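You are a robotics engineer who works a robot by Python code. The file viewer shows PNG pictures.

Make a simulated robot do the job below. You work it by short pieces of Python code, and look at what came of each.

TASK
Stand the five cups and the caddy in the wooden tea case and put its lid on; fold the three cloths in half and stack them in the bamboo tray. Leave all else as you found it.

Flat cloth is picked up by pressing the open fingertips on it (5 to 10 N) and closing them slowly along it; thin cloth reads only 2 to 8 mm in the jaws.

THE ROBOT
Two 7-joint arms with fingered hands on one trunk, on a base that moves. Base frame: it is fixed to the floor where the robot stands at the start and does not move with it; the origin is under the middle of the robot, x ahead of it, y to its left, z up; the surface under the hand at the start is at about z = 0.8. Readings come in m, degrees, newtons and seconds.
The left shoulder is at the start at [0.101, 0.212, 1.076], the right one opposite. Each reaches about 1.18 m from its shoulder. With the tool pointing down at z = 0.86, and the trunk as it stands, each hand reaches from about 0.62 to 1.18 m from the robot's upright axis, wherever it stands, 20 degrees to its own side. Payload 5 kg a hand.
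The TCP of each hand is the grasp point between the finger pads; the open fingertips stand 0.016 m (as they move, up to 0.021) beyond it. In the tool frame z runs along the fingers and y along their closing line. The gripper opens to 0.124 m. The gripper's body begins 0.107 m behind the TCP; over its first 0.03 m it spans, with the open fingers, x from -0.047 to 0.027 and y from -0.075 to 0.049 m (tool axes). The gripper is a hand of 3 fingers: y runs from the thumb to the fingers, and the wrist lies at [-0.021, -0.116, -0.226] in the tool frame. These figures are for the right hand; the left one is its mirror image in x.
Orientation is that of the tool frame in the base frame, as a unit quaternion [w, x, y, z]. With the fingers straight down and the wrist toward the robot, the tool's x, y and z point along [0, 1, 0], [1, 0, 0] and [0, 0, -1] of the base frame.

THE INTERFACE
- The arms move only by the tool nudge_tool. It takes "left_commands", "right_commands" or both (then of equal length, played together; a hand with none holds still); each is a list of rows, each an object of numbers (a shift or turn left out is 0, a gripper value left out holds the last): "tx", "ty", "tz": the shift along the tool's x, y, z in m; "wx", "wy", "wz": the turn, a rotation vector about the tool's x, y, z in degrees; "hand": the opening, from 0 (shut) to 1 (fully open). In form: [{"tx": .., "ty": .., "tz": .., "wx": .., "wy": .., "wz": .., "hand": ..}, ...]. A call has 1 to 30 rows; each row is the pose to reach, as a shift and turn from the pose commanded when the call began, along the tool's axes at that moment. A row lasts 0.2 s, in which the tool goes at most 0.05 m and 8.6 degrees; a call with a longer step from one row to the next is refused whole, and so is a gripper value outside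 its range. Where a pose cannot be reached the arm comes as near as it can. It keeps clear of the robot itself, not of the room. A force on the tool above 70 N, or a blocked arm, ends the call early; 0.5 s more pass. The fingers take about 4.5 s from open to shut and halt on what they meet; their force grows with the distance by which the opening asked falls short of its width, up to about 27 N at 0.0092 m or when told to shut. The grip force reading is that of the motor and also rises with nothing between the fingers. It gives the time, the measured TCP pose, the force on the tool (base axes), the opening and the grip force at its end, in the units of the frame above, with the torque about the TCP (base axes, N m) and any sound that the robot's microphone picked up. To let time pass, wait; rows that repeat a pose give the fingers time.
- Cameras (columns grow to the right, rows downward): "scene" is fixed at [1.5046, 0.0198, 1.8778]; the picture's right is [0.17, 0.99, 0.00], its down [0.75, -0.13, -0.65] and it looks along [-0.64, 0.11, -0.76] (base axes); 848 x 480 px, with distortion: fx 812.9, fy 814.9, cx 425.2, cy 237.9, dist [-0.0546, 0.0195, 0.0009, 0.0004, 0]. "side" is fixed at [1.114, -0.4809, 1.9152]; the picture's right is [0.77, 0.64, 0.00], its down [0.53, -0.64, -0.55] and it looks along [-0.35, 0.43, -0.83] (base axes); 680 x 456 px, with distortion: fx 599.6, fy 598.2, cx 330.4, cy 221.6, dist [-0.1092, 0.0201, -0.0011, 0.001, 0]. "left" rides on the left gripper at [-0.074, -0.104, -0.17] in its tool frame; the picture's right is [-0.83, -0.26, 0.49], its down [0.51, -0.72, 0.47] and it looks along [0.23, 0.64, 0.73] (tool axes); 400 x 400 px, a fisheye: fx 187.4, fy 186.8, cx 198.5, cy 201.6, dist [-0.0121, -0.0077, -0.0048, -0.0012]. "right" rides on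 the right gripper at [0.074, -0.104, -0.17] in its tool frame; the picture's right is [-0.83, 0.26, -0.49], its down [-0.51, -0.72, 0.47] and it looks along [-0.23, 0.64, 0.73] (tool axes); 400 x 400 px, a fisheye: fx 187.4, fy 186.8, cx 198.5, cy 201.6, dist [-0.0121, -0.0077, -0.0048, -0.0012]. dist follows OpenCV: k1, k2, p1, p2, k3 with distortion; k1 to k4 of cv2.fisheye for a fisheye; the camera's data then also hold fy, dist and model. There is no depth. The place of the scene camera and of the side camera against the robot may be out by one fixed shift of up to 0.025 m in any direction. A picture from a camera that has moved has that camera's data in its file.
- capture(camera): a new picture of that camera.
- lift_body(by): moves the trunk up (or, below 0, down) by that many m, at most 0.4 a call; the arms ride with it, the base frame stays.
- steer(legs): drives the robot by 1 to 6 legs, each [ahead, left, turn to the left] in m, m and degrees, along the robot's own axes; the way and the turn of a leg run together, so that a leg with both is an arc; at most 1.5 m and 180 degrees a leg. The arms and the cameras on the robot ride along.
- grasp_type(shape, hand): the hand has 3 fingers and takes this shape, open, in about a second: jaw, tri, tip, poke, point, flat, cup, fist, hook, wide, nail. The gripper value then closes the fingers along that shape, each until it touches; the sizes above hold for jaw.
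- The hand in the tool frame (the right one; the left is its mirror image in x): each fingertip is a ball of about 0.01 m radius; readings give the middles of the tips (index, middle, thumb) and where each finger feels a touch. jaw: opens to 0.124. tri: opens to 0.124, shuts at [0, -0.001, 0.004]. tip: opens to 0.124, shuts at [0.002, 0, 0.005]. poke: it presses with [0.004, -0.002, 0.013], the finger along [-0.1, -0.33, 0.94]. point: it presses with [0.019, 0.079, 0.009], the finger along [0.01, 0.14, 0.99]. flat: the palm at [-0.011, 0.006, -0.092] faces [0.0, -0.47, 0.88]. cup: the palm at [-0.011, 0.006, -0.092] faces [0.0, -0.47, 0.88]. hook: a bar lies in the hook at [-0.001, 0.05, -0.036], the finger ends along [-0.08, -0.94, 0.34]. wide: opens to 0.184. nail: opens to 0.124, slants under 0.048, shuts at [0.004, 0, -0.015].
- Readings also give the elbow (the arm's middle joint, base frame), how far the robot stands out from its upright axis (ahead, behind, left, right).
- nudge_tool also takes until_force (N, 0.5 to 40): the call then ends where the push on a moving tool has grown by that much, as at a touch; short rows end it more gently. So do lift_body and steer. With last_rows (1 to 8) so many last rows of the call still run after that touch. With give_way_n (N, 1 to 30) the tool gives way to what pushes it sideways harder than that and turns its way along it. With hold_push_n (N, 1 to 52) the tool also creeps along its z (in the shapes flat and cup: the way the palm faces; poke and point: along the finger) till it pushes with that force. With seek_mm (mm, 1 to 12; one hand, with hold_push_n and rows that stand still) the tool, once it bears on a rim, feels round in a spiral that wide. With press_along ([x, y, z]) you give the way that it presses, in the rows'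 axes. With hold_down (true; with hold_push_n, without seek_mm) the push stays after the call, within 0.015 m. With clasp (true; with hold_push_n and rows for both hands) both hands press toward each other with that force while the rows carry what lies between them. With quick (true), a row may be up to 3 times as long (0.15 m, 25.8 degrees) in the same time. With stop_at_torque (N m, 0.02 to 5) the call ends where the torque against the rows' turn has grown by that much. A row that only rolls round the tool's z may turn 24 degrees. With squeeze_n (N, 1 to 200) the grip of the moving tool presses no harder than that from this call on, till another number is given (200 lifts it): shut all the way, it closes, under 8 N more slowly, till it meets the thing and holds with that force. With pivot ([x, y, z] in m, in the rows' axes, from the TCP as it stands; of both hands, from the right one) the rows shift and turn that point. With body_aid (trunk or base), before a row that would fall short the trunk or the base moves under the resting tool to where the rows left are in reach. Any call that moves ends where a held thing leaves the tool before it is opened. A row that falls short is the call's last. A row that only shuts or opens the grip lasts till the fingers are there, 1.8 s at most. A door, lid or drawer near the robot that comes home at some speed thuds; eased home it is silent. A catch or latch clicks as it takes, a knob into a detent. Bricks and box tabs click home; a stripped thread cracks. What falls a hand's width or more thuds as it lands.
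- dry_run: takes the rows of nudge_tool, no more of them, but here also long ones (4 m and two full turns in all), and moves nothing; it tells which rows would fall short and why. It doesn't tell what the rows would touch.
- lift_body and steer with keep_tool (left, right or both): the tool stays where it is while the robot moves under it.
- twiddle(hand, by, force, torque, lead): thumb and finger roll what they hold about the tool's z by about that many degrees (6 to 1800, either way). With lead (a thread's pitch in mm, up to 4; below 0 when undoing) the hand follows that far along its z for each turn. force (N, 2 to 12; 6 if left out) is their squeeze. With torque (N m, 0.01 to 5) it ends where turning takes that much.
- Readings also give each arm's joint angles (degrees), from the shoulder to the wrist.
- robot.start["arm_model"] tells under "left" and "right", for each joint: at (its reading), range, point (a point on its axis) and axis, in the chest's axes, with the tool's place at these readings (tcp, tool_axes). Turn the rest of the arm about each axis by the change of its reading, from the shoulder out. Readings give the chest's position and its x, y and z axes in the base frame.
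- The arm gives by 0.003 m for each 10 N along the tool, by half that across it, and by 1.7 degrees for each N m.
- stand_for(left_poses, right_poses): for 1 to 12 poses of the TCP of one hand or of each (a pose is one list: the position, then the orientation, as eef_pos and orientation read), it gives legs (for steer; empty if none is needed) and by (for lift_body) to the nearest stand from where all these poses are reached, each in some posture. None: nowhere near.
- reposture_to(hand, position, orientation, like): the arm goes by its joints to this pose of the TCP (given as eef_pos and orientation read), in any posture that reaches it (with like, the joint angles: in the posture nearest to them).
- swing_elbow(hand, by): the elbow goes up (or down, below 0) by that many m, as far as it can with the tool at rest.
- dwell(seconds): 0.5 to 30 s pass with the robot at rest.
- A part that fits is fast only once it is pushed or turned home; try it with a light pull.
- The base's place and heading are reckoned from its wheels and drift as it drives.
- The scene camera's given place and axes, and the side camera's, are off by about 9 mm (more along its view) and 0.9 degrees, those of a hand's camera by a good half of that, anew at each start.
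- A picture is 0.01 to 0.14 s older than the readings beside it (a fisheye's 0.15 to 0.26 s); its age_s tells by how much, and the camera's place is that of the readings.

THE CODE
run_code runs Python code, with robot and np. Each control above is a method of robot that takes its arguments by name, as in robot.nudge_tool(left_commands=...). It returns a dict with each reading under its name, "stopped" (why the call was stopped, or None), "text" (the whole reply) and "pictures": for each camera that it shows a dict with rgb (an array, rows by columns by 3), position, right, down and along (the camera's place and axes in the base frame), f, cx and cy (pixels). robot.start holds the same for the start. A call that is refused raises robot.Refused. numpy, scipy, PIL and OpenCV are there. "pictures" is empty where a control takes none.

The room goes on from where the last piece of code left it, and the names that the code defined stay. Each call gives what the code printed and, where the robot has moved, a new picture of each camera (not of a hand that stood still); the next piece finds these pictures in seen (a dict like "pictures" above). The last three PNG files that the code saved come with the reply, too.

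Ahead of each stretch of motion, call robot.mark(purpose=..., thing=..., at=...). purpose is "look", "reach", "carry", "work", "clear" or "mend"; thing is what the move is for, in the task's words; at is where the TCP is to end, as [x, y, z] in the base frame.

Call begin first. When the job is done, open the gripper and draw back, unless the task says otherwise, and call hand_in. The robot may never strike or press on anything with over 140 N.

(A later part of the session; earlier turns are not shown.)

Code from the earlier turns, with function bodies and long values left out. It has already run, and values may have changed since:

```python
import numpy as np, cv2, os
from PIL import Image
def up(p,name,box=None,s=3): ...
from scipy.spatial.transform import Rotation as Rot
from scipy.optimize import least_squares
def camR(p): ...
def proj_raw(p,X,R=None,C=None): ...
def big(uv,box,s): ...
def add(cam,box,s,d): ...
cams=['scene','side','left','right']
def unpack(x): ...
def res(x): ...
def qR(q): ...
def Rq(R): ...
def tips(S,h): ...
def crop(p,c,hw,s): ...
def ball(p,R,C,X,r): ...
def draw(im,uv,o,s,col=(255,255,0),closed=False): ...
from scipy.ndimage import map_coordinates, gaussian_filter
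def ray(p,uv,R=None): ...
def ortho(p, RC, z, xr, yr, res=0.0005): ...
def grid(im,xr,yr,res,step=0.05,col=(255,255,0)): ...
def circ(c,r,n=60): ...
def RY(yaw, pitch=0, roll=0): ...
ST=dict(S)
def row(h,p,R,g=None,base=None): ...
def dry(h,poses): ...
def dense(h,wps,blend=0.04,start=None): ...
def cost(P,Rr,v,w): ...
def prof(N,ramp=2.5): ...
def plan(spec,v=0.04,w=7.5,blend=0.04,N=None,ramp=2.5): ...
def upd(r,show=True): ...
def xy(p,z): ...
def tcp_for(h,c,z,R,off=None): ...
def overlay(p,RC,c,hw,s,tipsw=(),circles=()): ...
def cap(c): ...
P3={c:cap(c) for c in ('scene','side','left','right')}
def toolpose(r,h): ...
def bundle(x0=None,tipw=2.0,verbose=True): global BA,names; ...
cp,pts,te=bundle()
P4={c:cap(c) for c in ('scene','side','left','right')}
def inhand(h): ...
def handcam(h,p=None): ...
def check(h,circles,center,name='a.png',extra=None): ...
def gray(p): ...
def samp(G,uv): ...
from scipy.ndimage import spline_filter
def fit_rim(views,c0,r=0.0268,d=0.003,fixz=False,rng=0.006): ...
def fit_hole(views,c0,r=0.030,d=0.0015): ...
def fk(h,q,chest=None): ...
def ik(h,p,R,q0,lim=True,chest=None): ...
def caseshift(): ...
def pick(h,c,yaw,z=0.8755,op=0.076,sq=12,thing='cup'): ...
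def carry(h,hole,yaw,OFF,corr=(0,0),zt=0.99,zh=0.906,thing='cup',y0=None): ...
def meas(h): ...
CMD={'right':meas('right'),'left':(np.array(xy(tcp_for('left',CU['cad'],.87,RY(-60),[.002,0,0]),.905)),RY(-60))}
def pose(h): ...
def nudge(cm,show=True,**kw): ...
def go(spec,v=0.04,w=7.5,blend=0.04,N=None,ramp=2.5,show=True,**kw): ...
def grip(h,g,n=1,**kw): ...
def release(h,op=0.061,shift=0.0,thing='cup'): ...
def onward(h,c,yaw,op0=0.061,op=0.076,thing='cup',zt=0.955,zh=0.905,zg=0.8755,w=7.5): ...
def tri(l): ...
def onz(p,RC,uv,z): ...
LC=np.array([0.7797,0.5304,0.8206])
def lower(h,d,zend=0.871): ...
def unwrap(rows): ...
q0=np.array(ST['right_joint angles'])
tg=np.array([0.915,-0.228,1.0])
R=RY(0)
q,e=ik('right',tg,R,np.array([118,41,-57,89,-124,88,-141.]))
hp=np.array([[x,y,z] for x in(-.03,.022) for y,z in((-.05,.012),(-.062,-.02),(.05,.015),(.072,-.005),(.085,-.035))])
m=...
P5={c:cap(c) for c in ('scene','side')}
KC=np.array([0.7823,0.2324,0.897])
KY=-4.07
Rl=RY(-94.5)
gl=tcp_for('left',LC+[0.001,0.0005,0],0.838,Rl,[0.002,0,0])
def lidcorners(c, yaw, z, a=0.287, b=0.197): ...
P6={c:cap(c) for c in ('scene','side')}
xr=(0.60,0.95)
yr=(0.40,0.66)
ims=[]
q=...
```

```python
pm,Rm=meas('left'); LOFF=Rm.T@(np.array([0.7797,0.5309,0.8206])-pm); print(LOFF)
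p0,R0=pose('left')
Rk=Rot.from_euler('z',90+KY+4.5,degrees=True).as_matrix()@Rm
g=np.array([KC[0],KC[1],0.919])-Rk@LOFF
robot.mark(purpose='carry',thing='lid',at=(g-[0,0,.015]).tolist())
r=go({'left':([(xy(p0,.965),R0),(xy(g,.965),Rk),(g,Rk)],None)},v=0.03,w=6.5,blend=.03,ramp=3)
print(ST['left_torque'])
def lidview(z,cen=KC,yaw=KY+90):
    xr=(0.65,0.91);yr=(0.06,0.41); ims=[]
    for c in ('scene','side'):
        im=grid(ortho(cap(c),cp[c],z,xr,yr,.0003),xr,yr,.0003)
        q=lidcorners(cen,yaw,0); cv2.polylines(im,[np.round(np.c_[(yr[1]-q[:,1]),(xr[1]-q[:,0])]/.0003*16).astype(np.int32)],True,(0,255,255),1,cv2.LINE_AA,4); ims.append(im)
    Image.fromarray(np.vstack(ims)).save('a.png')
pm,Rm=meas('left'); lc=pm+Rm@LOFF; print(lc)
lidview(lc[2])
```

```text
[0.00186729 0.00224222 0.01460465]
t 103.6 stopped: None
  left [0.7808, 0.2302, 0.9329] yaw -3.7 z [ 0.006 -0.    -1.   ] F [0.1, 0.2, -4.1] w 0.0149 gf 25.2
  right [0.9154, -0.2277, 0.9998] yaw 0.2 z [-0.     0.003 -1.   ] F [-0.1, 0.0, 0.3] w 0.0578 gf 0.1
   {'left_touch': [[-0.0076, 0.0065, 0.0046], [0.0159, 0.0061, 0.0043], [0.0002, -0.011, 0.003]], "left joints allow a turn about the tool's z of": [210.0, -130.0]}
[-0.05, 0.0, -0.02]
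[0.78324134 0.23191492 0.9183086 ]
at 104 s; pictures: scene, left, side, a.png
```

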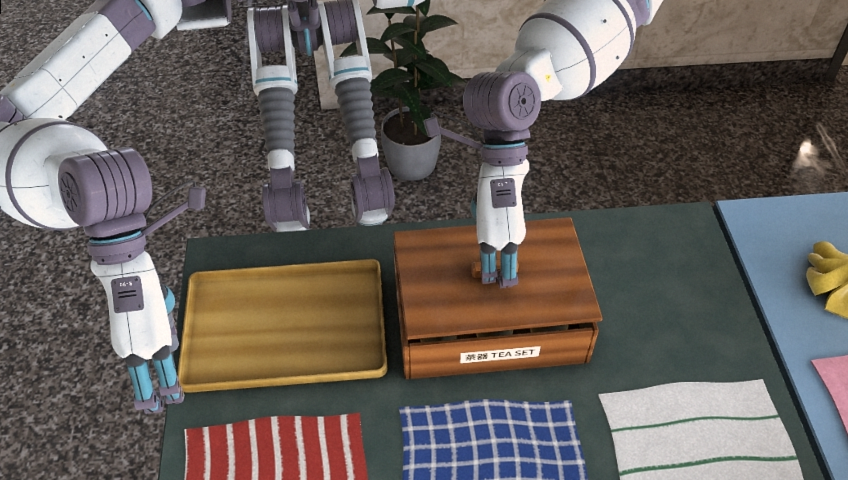

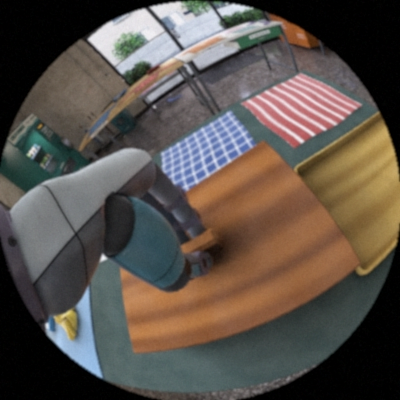

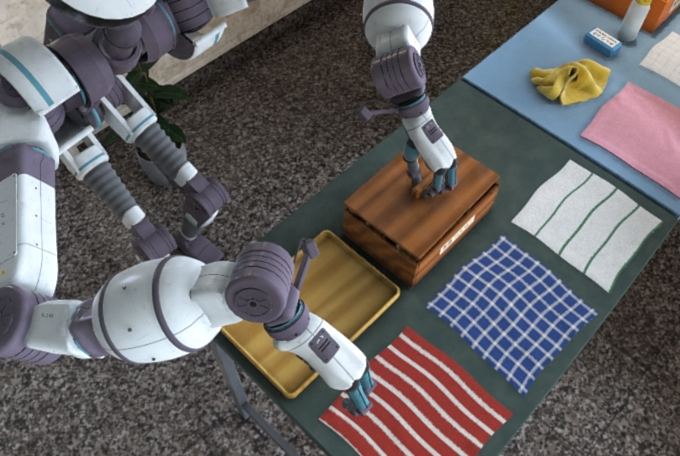

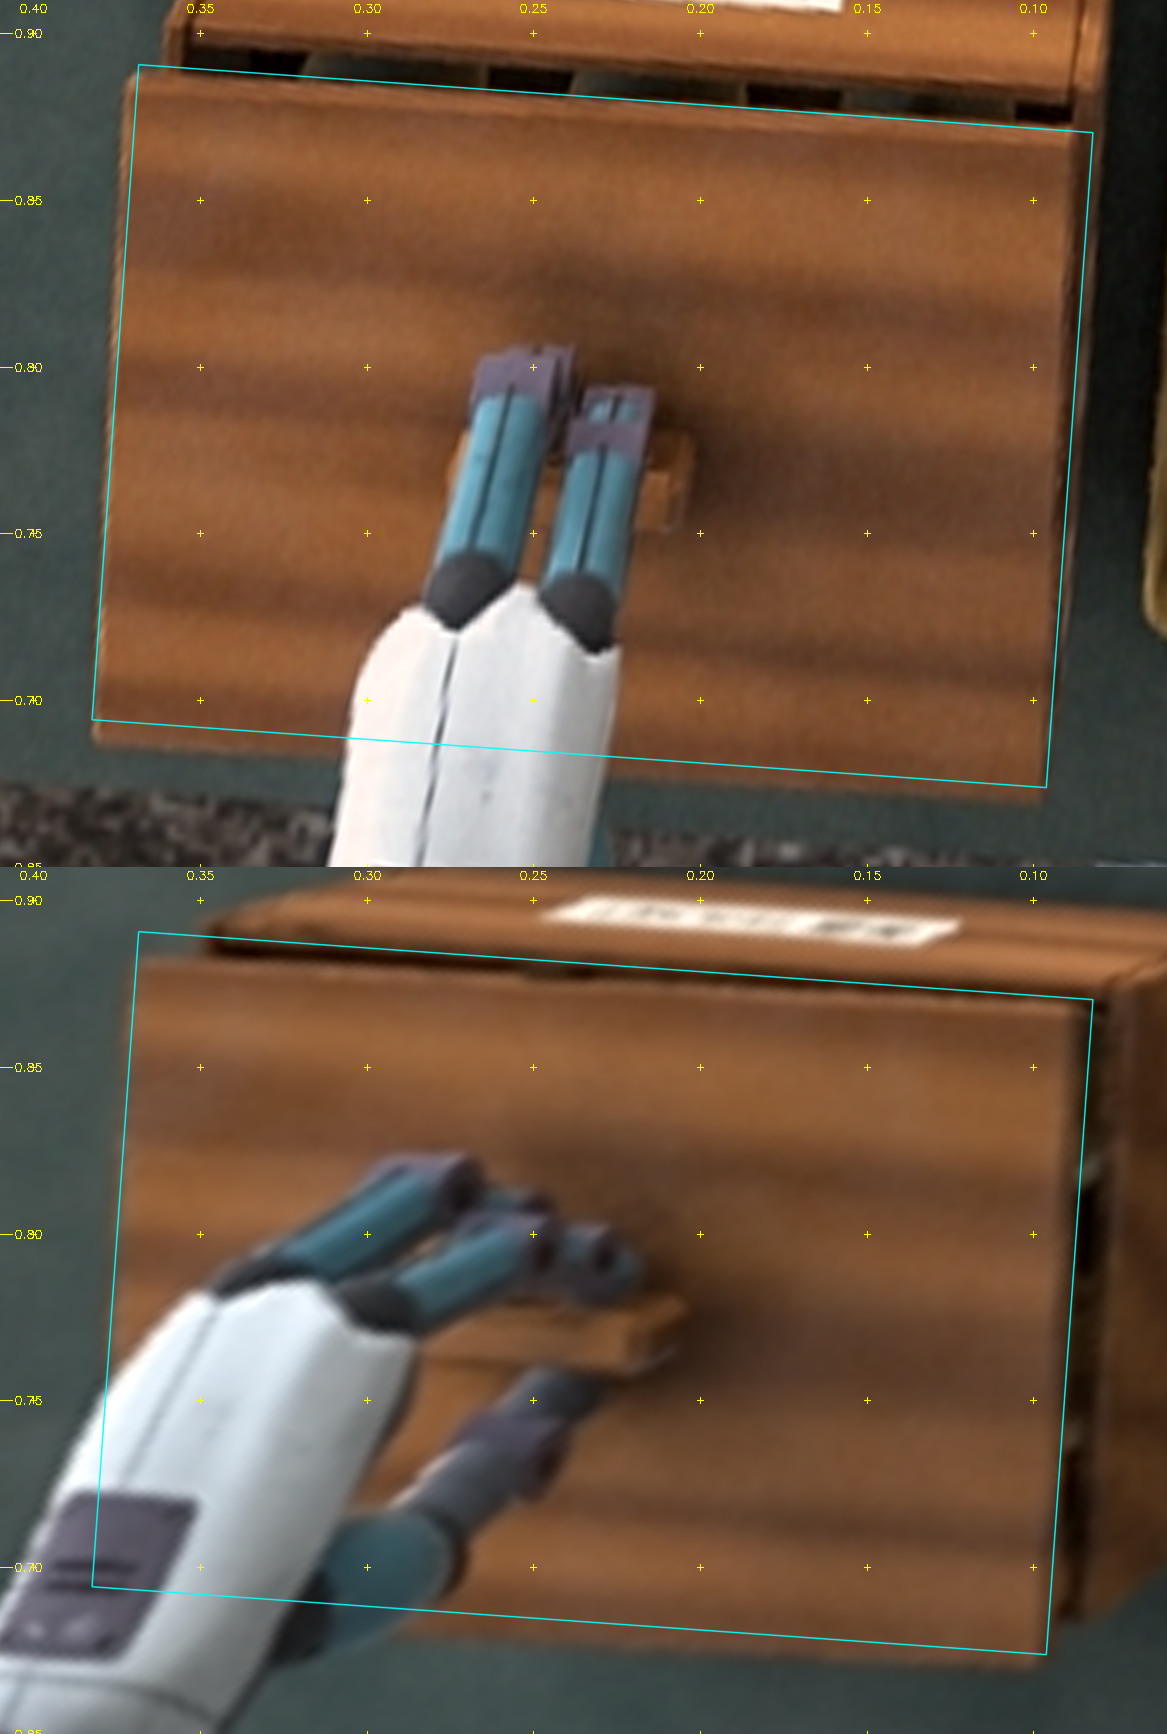

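```python
P7={c:cap(c) for c in ('scene','side','left')}
def redness(p):
    a=p['rgb'].astype(float); return spline_filter(gaussian_filter(a[...,0]-0.75*a[...,2],0.5))
def edge_offsets(p,RC,A,B,out,n=24,rng=0.008,t0=.05,t1=.95,sign=1):
    """offset (m, along out) of the wood->other edge on the segment A-B"""
    G=redness(p); o=np.arange(-rng,rng,0.0002); res=[]
    for t in np.linspace(t0,t1,n):
        X=A*(1-t)+B*t+o[:,None]*out; v=samp(G,proj_raw(p,X,*RC)); gq=-sign*np.gradient(gaussian_filter(v,3))
        i=gq.argmax(); res.append((t,o[i]*1000,gq[i]*5))
    return np.array(res)
def report(p,RC,Q,nm,lab,minS=6):
    for k,name in enumerate(nm):
        A,B=Q[k],Q[(k+1)%4]; u=(B-A)/np.linalg.norm(B-A); out=np.array([u[1],-u[0],0])
        e=edge_offsets(p,RC,A,B,out); m=e[:,2]>minS
        if m.sum()>5:
            f=least_squares(lambda x:x[0]*(1-e[m,0])+x[1]*e[m,0]-e[m,1],[np.median(e[m,1])]*2,loss='cauchy',f_scale=.3)
            print(lab,name,'offset at ends',f.x.round(1),'n',m.sum(),'mad',np.median(np.abs(f.fun)).round(2))
nm=['far(R->L)','left(F->N)','near(L->R)','right(N->F)']
Q=lidcorners(KC,KY+90,0.897); print(Q.round(3))
for c in ('scene','side'): report(P5[c],cp[c],Q,nm,'case '+c)
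Q=lidcorners([0.777,0.2352],86.6,0.9183)
for c in ('scene','side'): report(P7[c],cp[c],Q,nm,'lid '+c)
p,RC=handcam('left',P7['left']); report(p,RC,Q,nm,'lid hand')
Q=lidcorners([0.7797,0.5309],-4.5,0.8206)
for c in ('scene','side'): report(P6[c],cp[c],Q,['right(N->F)','far(R->L)','left(F->N)','near(L->R)'],'lid on table '+c)
```

```text
[[0.87  0.082 0.897]
 [0.891 0.369 0.897]
 [0.694 0.383 0.897]
 [0.674 0.096 0.897]]
case scene left(F->N) offset at ends [-0.  0.] n 24 mad 0.2
case scene near(L->R) offset at ends [0.7 0.5] n 24 mad 0.24
case scene right(N->F) offset at ends [2.3 2.7] n 24 mad 0.41
case side near(L->R) offset at ends [1.1 0.3] n 24 mad 0.36
lid scene far(R->L) offset at ends [5.2 5. ] n 24 mad 0.12
lid scene left(F->N) offset at ends [ 0.3 -1.7] n 24 mad 0.1
lid scene near(L->R) offset at ends [0.1 0.9] n 17 mad 0.15
lid scene right(N->F) offset at ends [4.4 7.1] n 24 mad 1.56
lid side far(R->L) offset at ends [2.3 0.1] n 24 mad 0.19
lid side left(F->N) offset at ends [-2.1 -3.5] n 19 mad 0.28
lid side near(L->R) offset at ends [2.3 0.9] n 16 mad 0.18
lid side right(N->F) offset at ends [3.3 1.5] n 13 mad 0.84
lid hand far(R->L) offset at ends [3.1 1. ] n 12 mad 1.14
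lid hand left(F->N) offset at ends [-3.  -5.5] n 17 mad 0.29
lid hand near(L->R) offset at ends [2.3 0.4] n 24 mad 0.1
lid hand right(N->F) offset at ends [-0.7 -0.9] n 17 mad 0.17
lid on table scene right(N->F) offset at ends [-0.5  0.1] n 24 mad 0.31
lid on table scene far(R->L) offset at ends [2.8 3.2] n 24 mad 0.31
lid on table scene left(F->N) offset at ends [-0.3  1.2] n 18 mad 0.2
lid on table scene near(L->R) offset at ends [1.7 1.8] n 18 mad 0.22
lid on table side far(R->L) offset at ends [1.2 1.1] n 24 mad 0.14
lid on table side left(F->N) offset at ends [1.  1.6] n 14 mad 0.09
lid on table side near(L->R) offset at ends [1.3 1.5] n 24 mad 0.11
at 104 s; pictures: none, as the robot has not moved
```

```python
pm,Rm=meas('left'); LOFF=Rm.T@(np.array([0.7762,0.2348,0.9158])-pm)
Rk=Rot.from_euler('z',-1.15,degrees=True).as_matrix()@Rot.from_euler('x',0.9,degrees=True).as_matrix()@Rm
KC=np.array([0.7823,0.2320,0.897])
g=np.array([KC[0],KC[1],0.9145])-Rk@LOFF
robot.mark(purpose='carry',thing='lid',at=(g-[0,0,.012]).tolist())
r=go({'left':([(g,Rk),(g-[0,0,.017],Rk)],None)},v=0.003,blend=.002,ramp=1,until_force=6)
pm,Rm=meas('left'); lc=pm+Rm@LOFF; print(lc,ST['left_torque'])
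lidview(lc[2])
up(cap('scene'),'b.png',(380,200,620,390),5)
```

```text
t 105.9 stopped: stopped in row 9 (left hand): the force on the tool changed by as much as was asked; the commanded pose now lies on the row's line, as far along as the tool got
  left [0.7869, 0.2272, 0.9214] yaw -4.8 z [ 0.006  0.017 -1.   ] F [-0.2, -0.3, -2.0] w 0.0152 gf 25.2
  right [0.915, -0.2279, 1.0003] yaw 0.1 z [ 0.001  0.004 -1.   ] F [0.0, 0.1, 0.4] w 0.0578 gf 0.0
   {'left_touch': [[-0.0073, 0.0069, 0.004], [0.0147, 0.0069, 0.004], [-0.0002, -0.011, 0.0023]], "left joints allow a turn about the tool's z of": [200.0, -130.0], 'stopped in row 9 (left hand)': "the force on the tool changed by as much as was asked; the commanded pose now lies on the row's line, as far along as the tool got"}
[0.78239744 0.23217389 0.90437892] [-0.02, 0.04, -0.02]
at 106 s; pictures: scene, left, side, a.png, b.png
```

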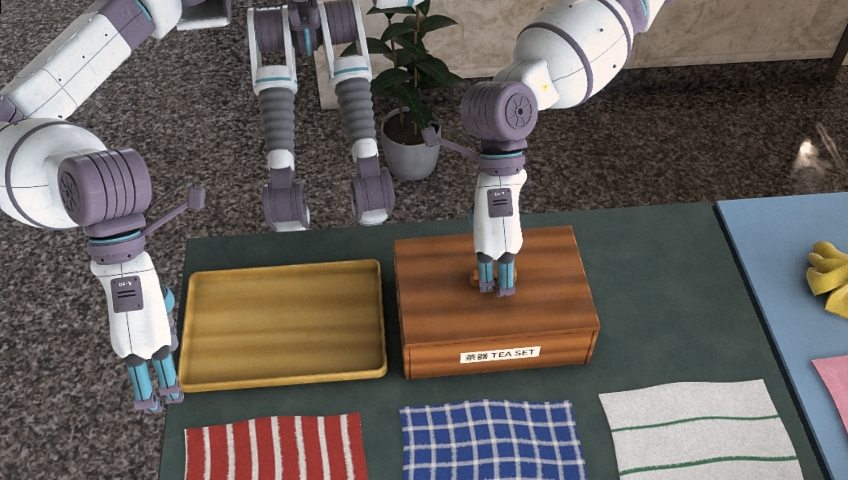

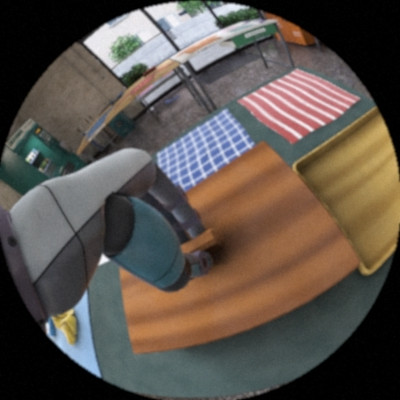

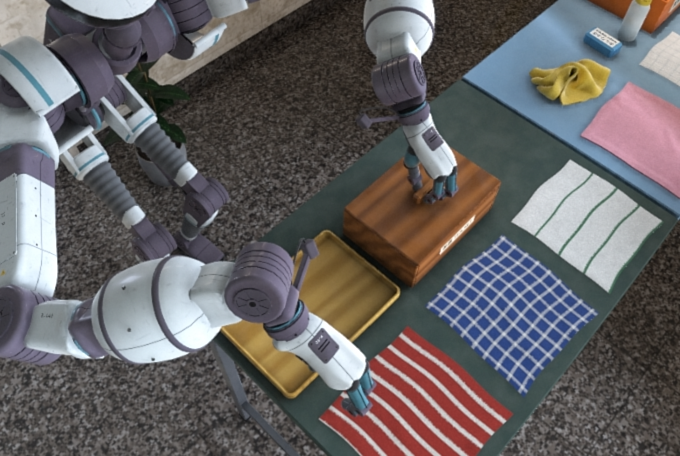

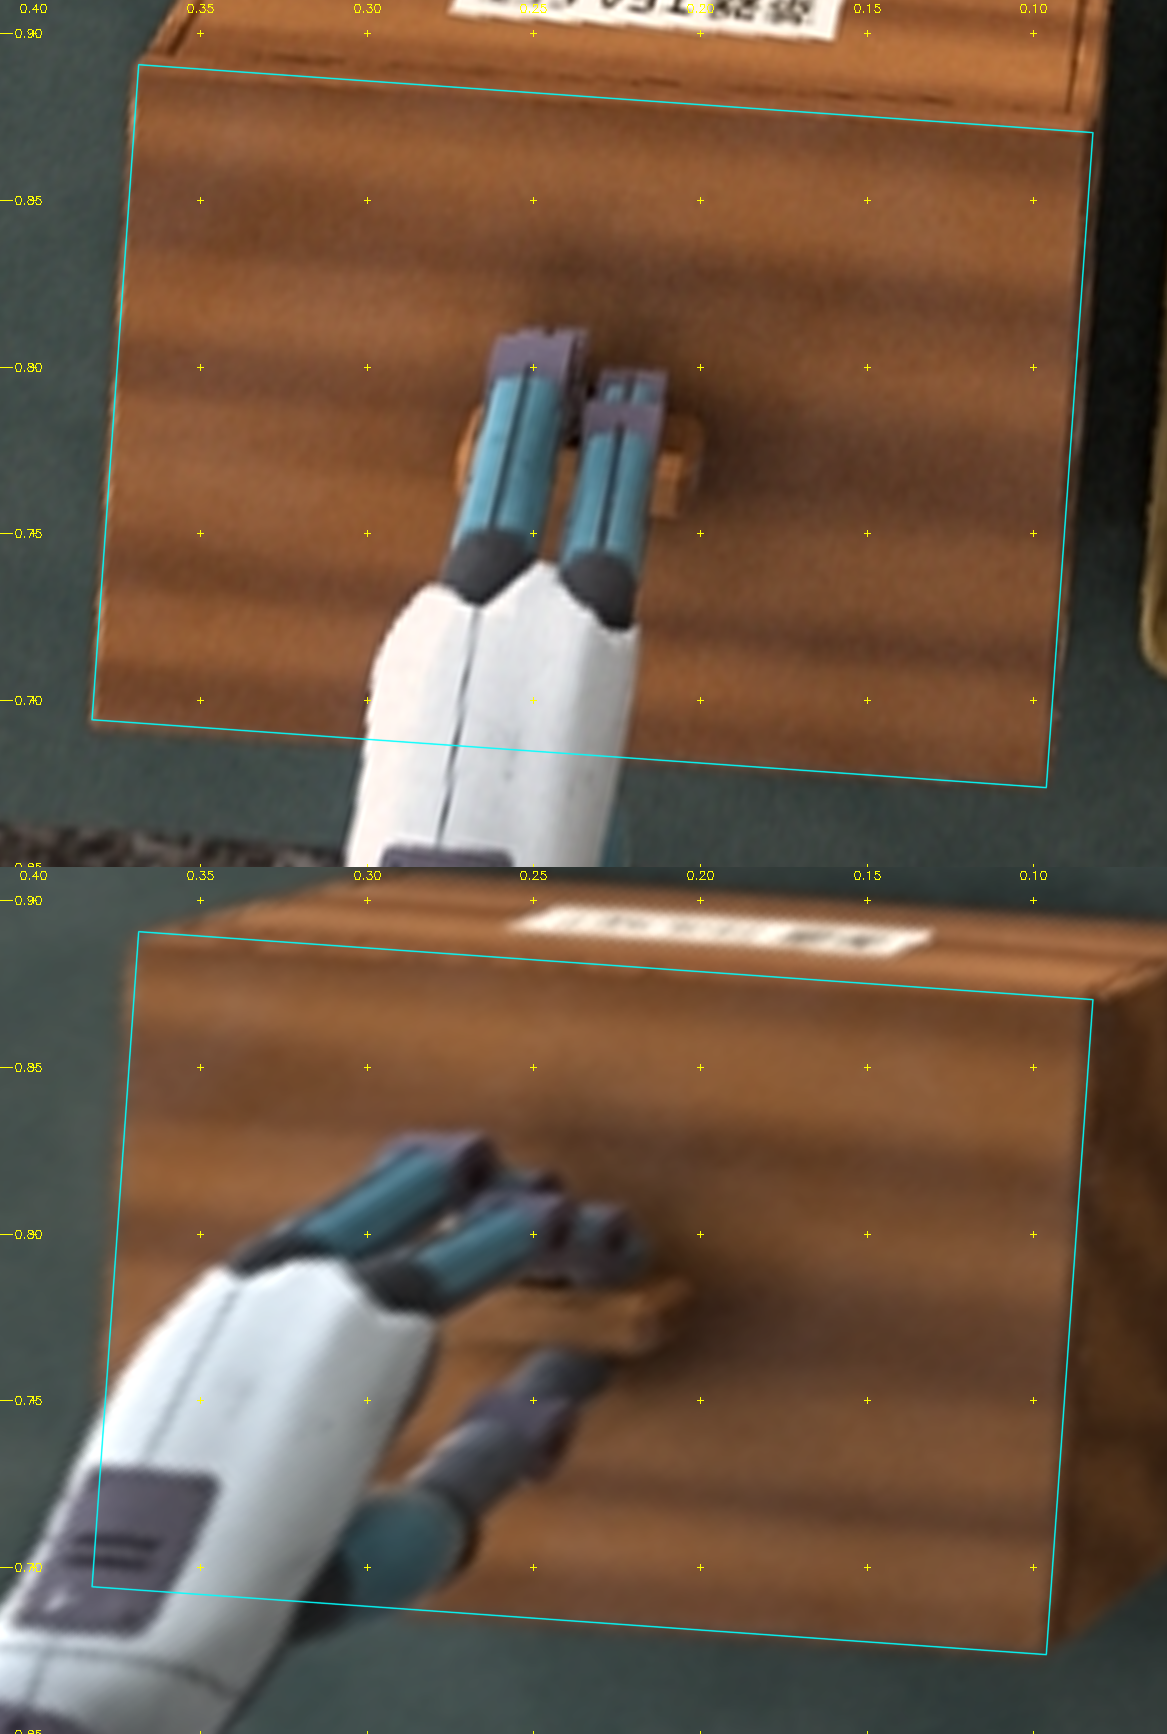

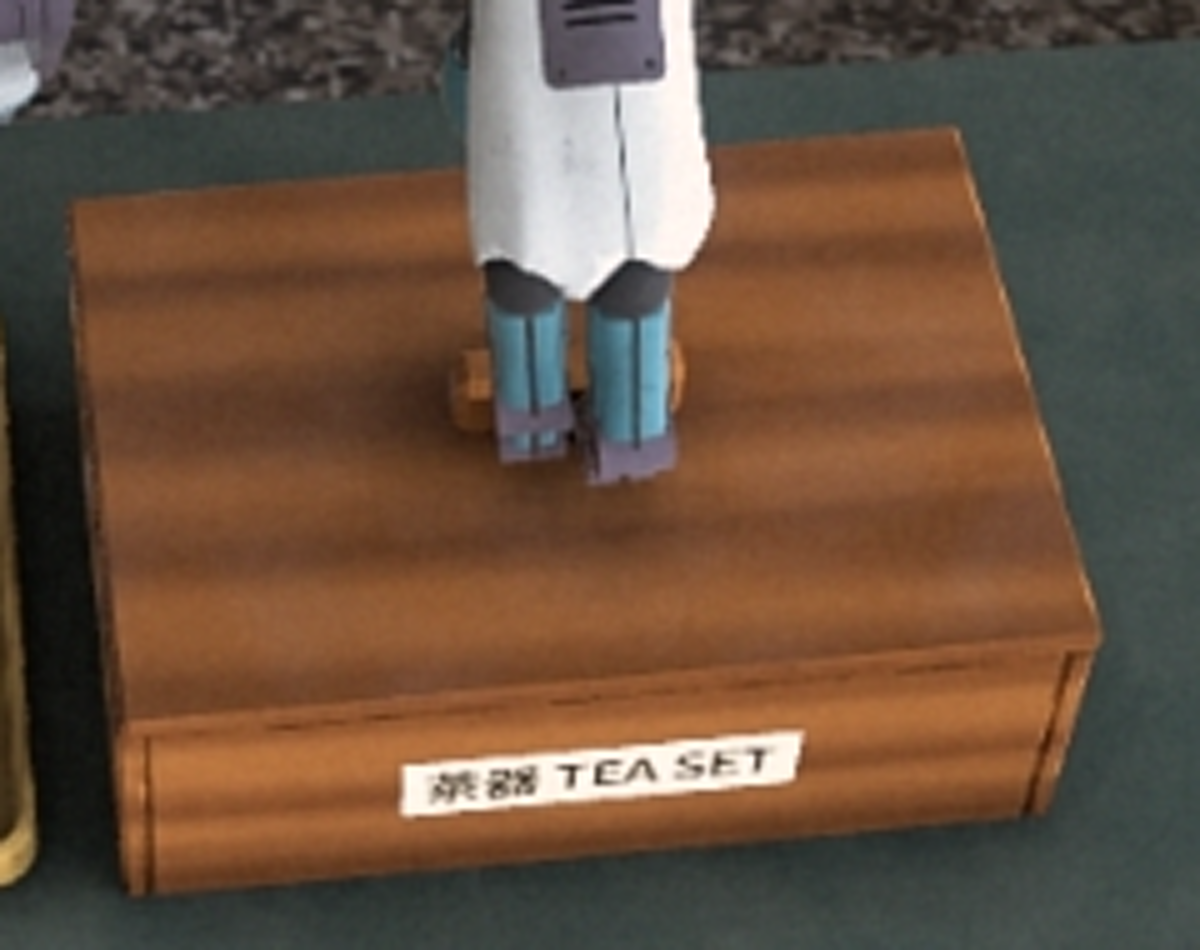

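```python
p0,R0=pose('left')
robot.mark(purpose='work',thing='lid',at=p0.tolist())
r=nudge({'left_commands':[dict(tz=0.002),dict(tz=0.004),dict(tz=0.0055),dict(tz=0.0055)]})
print(r['text'][:420])
up(cap('scene'),'b.png',(380,200,620,390),5)
```

```text
t 106.8 stopped: None
  left [0.7871, 0.2274, 0.9207] yaw -4.6 z [ 0.011  0.015 -1.   ] F [-0.4, 2.0, 6.3] w 0.0158 gf 25.1
  right [0.9145, -0.2274, 1.0006] yaw 0.2 z [ 0.001  0.004 -1.   ] F [0.0, 0.2, 0.3] w 0.0578 gf 0.0
   {'left_touch': [[-0.0088, 0.0071, 0.0044], [0.0158, 0.0068, 0.0047], [-0.0009, -0.011, 0.0021]], "left joints allow a turn about the tool's z of": [210.0, -130.0]}
t: 106.8
left_eef_pos: [0.7871, 0.2274, 0.9207]
left_orientation: [-0.002, 0.735, 0.678, 0.009]
left_force: [-0.4, 2.0, 6.3]
left_torque: [-0.06, 0.07, 0.07]
left_grip_width: 0.0158
left_grasp_force: 25.1
left_shape: jaw
left_fingertips: [[-0.0091, 0.0138, 0.0043], [0.0146, 0.0134, 0.0037], [-0.0006, -0.0183, 0.0013]]
left_touch: [[-0.0088, 0.0071, 0.0044], [0.0158, 0.0068, 0.0047], [-0.0009, -0.011, 0.0021]]
left_jo
at 107 s; pictures: scene, side, b.png
```

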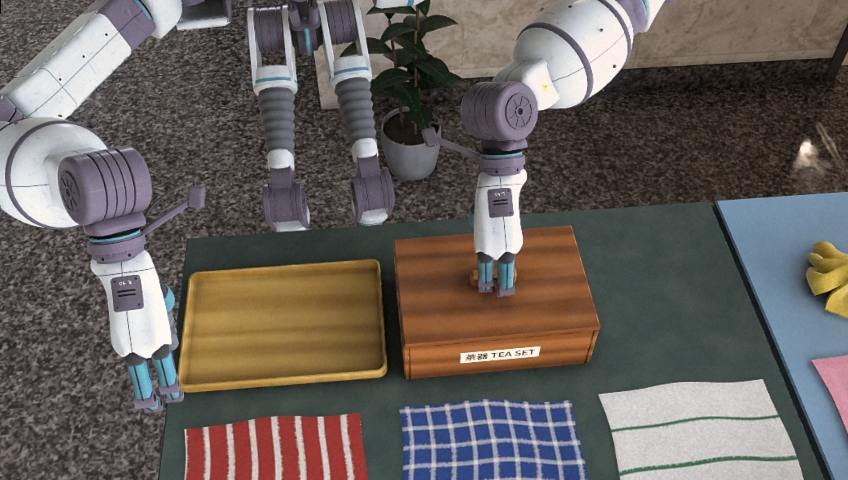

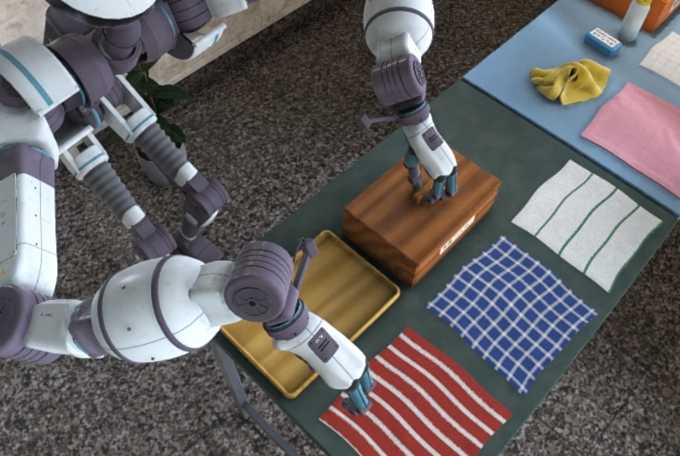

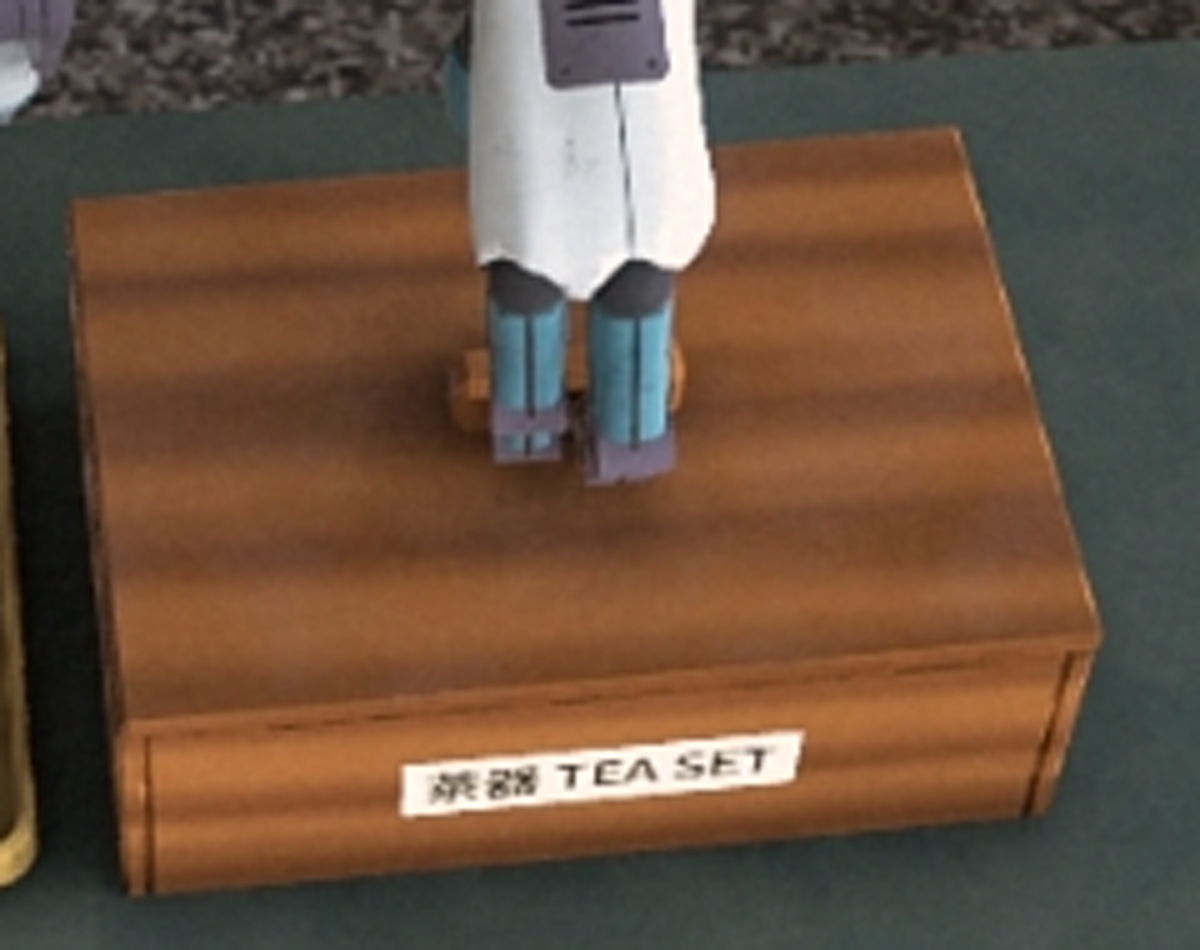

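```python
P8={c:cap(c) for c in ('scene','side','right')}
xr=(0.58,1.24);yr=(-0.32,0.68)
Image.fromarray(grid(ortho(P3['side'],cp['side'],0.8075,xr,yr,.0007),xr,yr,.0007)).save('a.png')
xr=(0.59,0.89);yr=(-0.28,0.10)
Image.fromarray(np.vstack([grid(ortho(P8['scene'],cp['scene'],z,xr,yr,.0004),xr,yr,.0004) for z in (0.826,)]+[grid(ortho(P4['side'],cp['side'],0.826,xr,yr,.0004),xr,yr,.0004)])).save('b.png')
for nm_,pl_,pr_ in (('red',(0.94,-0.02),(0.93,-0.225)),('blue',(0.97,0.295),(0.945,0.09)),('white',(0.99,0.595),(0.975,0.39)),('tray near',(0.67,-0.0),(0.66,-0.205))):
    for z in (0.82,1.08):
        out=[]
        for h,p in (('left',pl_),('right',pr_)):
            q,e=ik(h,np.array([*p,z]),RY(-4),np.array(ST[h+'_joint angles'])); out.append((q.round(0).tolist(),round(e,1)))
        print(nm_,z,out)
```

```text
red 0.82 [([128.0, 22.0, -97.0, 79.0, 61.0, -64.0, 62.0], np.float64(0.0)), ([106.0, 41.0, -63.0, 88.0, -133.0, 76.0, -134.0], np.float64(0.0))]
red 1.08 [([149.0, 19.0, -98.0, 72.0, 82.0, -71.0, 52.0], np.float64(0.0)), ([124.0, 36.0, -56.0, 81.0, -124.0, 93.0, -142.0], np.float64(0.0))]
blue 0.82 [([134.0, 44.0, -106.0, 77.0, 76.0, -49.0, 37.0], np.float64(0.0)), ([115.0, 12.0, -75.0, 73.0, -137.0, 80.0, -117.0], np.float64(0.0))]
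blue 1.08 [([147.0, 41.0, -98.0, 70.0, 87.0, -68.0, 26.0], np.float64(0.0)), ([133.0, 8.0, -70.0, 65.0, -125.0, 92.0, -126.0], np.float64(0.0))]
white 0.82 [([127.0, 49.0, -98.0, 44.0, 103.0, -49.0, -12.0], np.float64(0.0)), ([123.0, -21.0, -90.0, 33.0, -127.0, 64.0, -114.0], np.float64(46.2))]
white 1.08 [([142.0, 41.0, -89.0, 30.0, 96.0, -71.0, -16.0], np.float64(0.0)), ([142.0, -21.0, -90.0, 31.0, -109.0, 71.0, -121.0], np.float64(61.3))]
tray near 0.82 [([137.0, 35.0, -106.0, 125.0, 53.0, -76.0, 93.0], np.float64(0.0)), ([107.0, 61.0, -73.0, 132.0, -132.0, 85.0, -108.0], np.float64(0.0))]
tray near 1.08 [([159.0, 35.0, -97.0, 117.0, 83.0, -81.0, 79.0], np.float64(0.0)), ([122.0, 53.0, -52.0, 124.0, -110.0, 107.0, -117.0], np.float64(0.0))]
at 107 s; pictures: a.png, b.png
```

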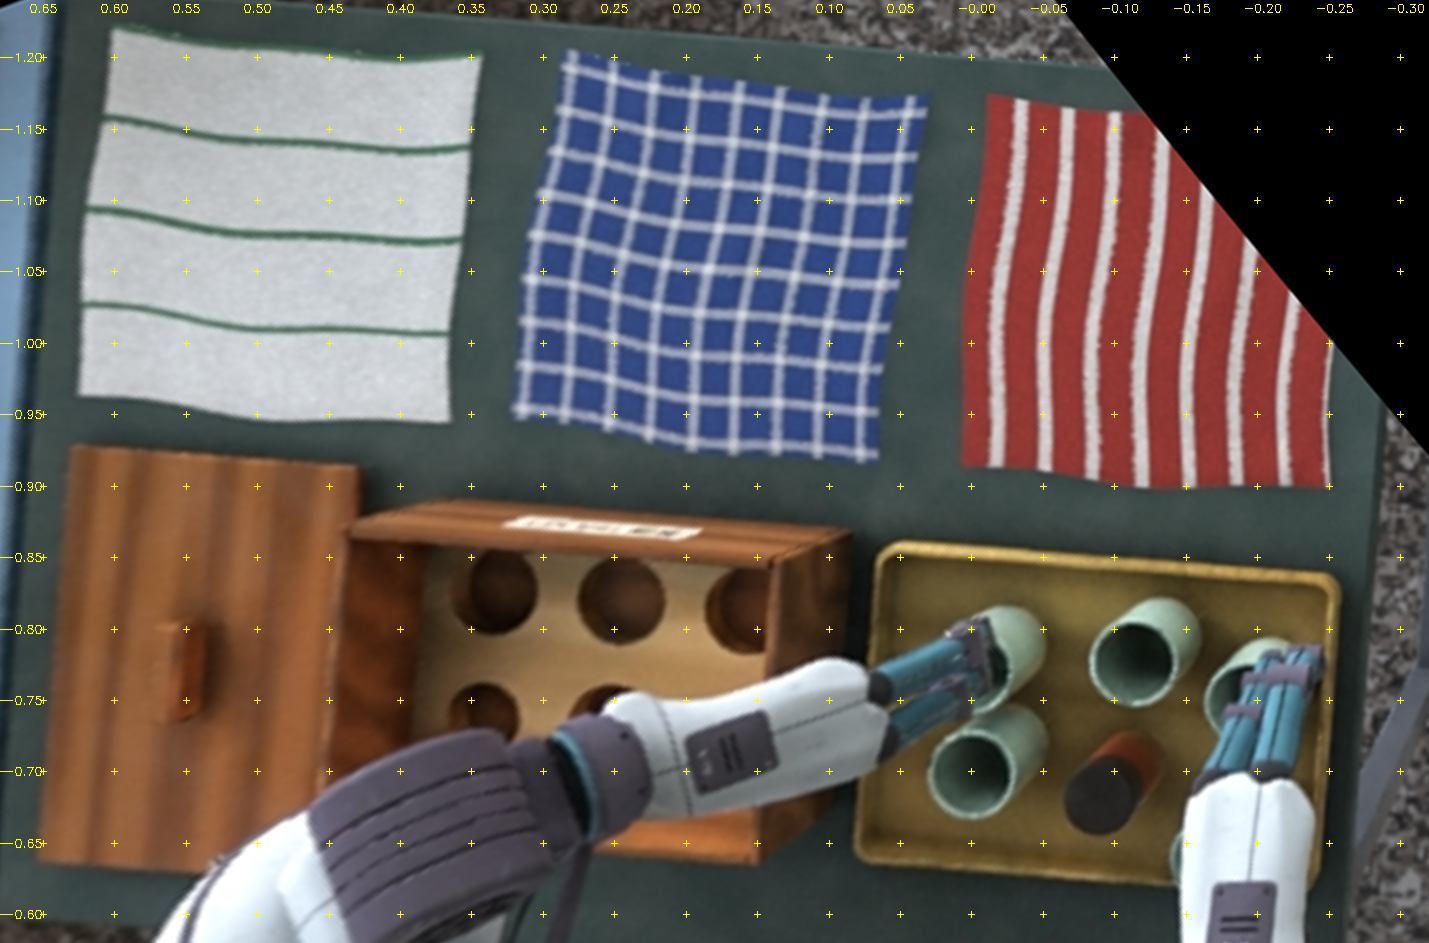

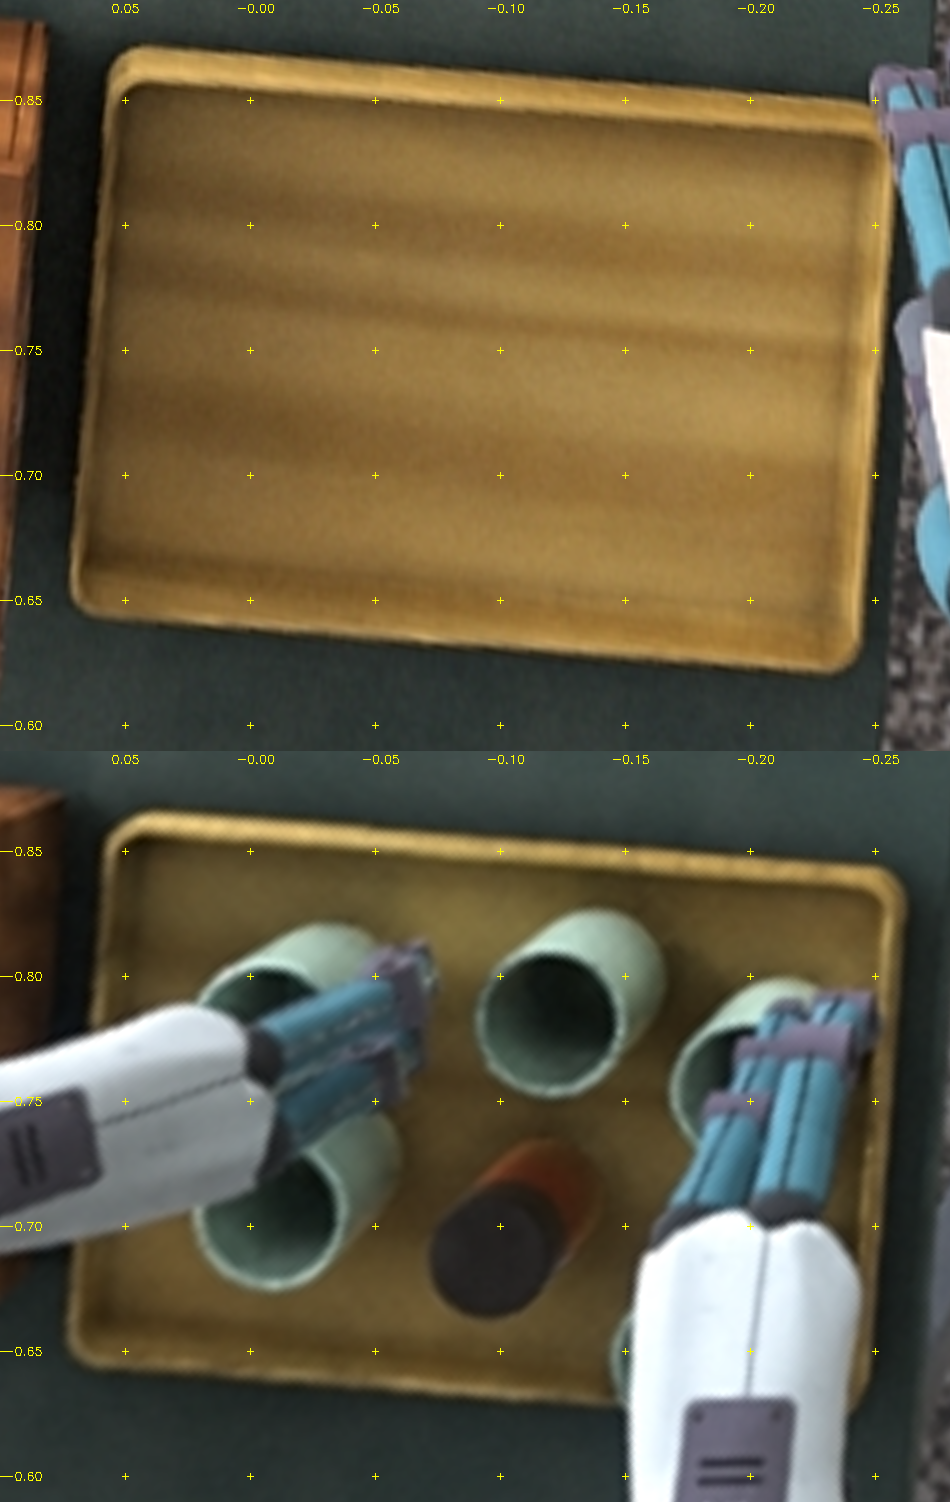

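```python
TC=np.array([0.742,-0.093]); TY=-4.2
def dry2(seq):
    L=[row('left',a,R) for a,b,R in seq]; Rr=[row('right',b,R) for a,b,R in seq]
    return robot.dry_run(left_commands=L,right_commands=Rr)['text'].split('\n')[:2]
gl=np.array([0.953,-0.019,0.835]); gr=np.array([0.939,-0.223,0.835]); Rc=RY(-3.6)
print(dry2([(xy(gl,.96),xy(gr,.96),Rc),(xy(gl,.82),xy(gr,.82),Rc),(xy(gl,1.07),xy(gr,1.07),Rc),([.68,.015,1.07],[.665,-.19,1.07],Rc),([.83,.005,.92],[.815,-.2,.92],Rc),([.71,.012,.83],[.695,-.192,.83],Rc)]))
p0,R0=pose('left')
robot.mark(purpose='clear',thing='lid',at=xy(p0,.965))
r=nudge({'left_commands':[dict(tz=-0.004,hand=0.04/0.124)]*4})
p0,R0=pose('left')
robot.mark(purpose='reach',thing='red cloth',at=xy(gl,.822))
r=go({'left':([(xy(p0,.975),Rc),([gl[0]-.005,gl[1]+.01,.965],Rc),(gl,Rc)],0.04),'right':([(xy(gr,.95),Rc),(gr,Rc)],0.04)},v=0.036,blend=.035)
def both(name='a.png',xr=(0.60,1.22),yr=(-0.32,0.12),z=0.8075,res=.0006):
    ims=[grid(ortho(cap(c),cp[c],z,xr,yr,res),xr,yr,res) for c in ('scene','side')]
    Image.fromarray(np.hstack(ims)).save(name)
def hands(name='b.png',s=3):
    tl=[]
    for h in('left','right'):
        p,RC=handcam(h); tl.append(overlay(p,RC,(200,250),120,s,tips(ST,h)))
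    Image.fromarray(np.hstack(tl)).save(name)
    
def pose_meas_cam(h):
    p=cap(h); i=cams.index(h); v=BA[6*i:6*i+6]; p0,R0=meas(h)
    Rc=camR(p)@R0; Cc=R0.T@(np.array(p['position'])-p0)
    return p,((Rc@Rot.from_rotvec(v[3:]).as_matrix().T)@R0.T,p0+R0@(Cc+v[:3]))
handcam=lambda h,p=None: pose_meas_cam(h)
def under(name='c.png',z=0.8075,hw=0.08):
    tl=[]
    for h in('left','right'):
        p,RC=handcam(h); c=meas(h)[0]; xr=(c[0]-hw,c[0]+hw); yr=(c[1]-hw,c[1]+hw)
        im=grid(ortho(p,RC,z,xr,yr,.00025),xr,yr,.00025,.02)
        for X in tips(ST,h): cv2.circle(im,(int((yr[1]-X[1])/.00025),int((xr[1]-X[0])/.00025)),40,(0,255,255),1)
        tl.append(im[:640,:640])
    Image.fromarray(np.hstack(tl)).save(name)
under()
```

```text
['every row is in reach', 'left fingertips at the last pose, as now bent (base frame): [[0.723, 0.002, 0.826], [0.724, 0.026, 0.826], [0.69, 0.012, 0.828]]']
t 108.1 stopped: None
  left [0.787, 0.2266, 0.9199] yaw -4.6 z [ 0.009  0.017 -1.   ] F [0.4, 0.0, 0.3] w 0.0396 gf 0.1
  right [0.9149, -0.2278, 1.0003] yaw 0.2 z [ 0.001  0.004 -1.   ] F [-0.3, 0.0, 0.4] w 0.0578 gf 0.0
   {'left_mean force': [0.51, 0.71, 1.41], 'right_mean force': [-0.18, 0.01, 0.43], "left joints allow a turn about the tool's z of": [200.0, -130.0]}
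t 111.6 stopped: None
  left [0.952, -0.0199, 0.8347] yaw -3.9 z [ 0.004  0.001 -1.   ] F [0.1, 0.0, 0.1] w 0.0399 gf 0.1
  right [0.9393, -0.222, 0.8356] yaw -3.4 z [-0.003  0.006 -1.   ] F [-0.2, 0.2, 0.3] w 0.0403 gf 0.0
   {"left joints allow a turn about the tool's z of": [100.0, -100.0], "right joints allow a turn about the tool's z of": [130.0, -30.0]}
at 112 s; pictures: scene, right, left, side, c.png
```

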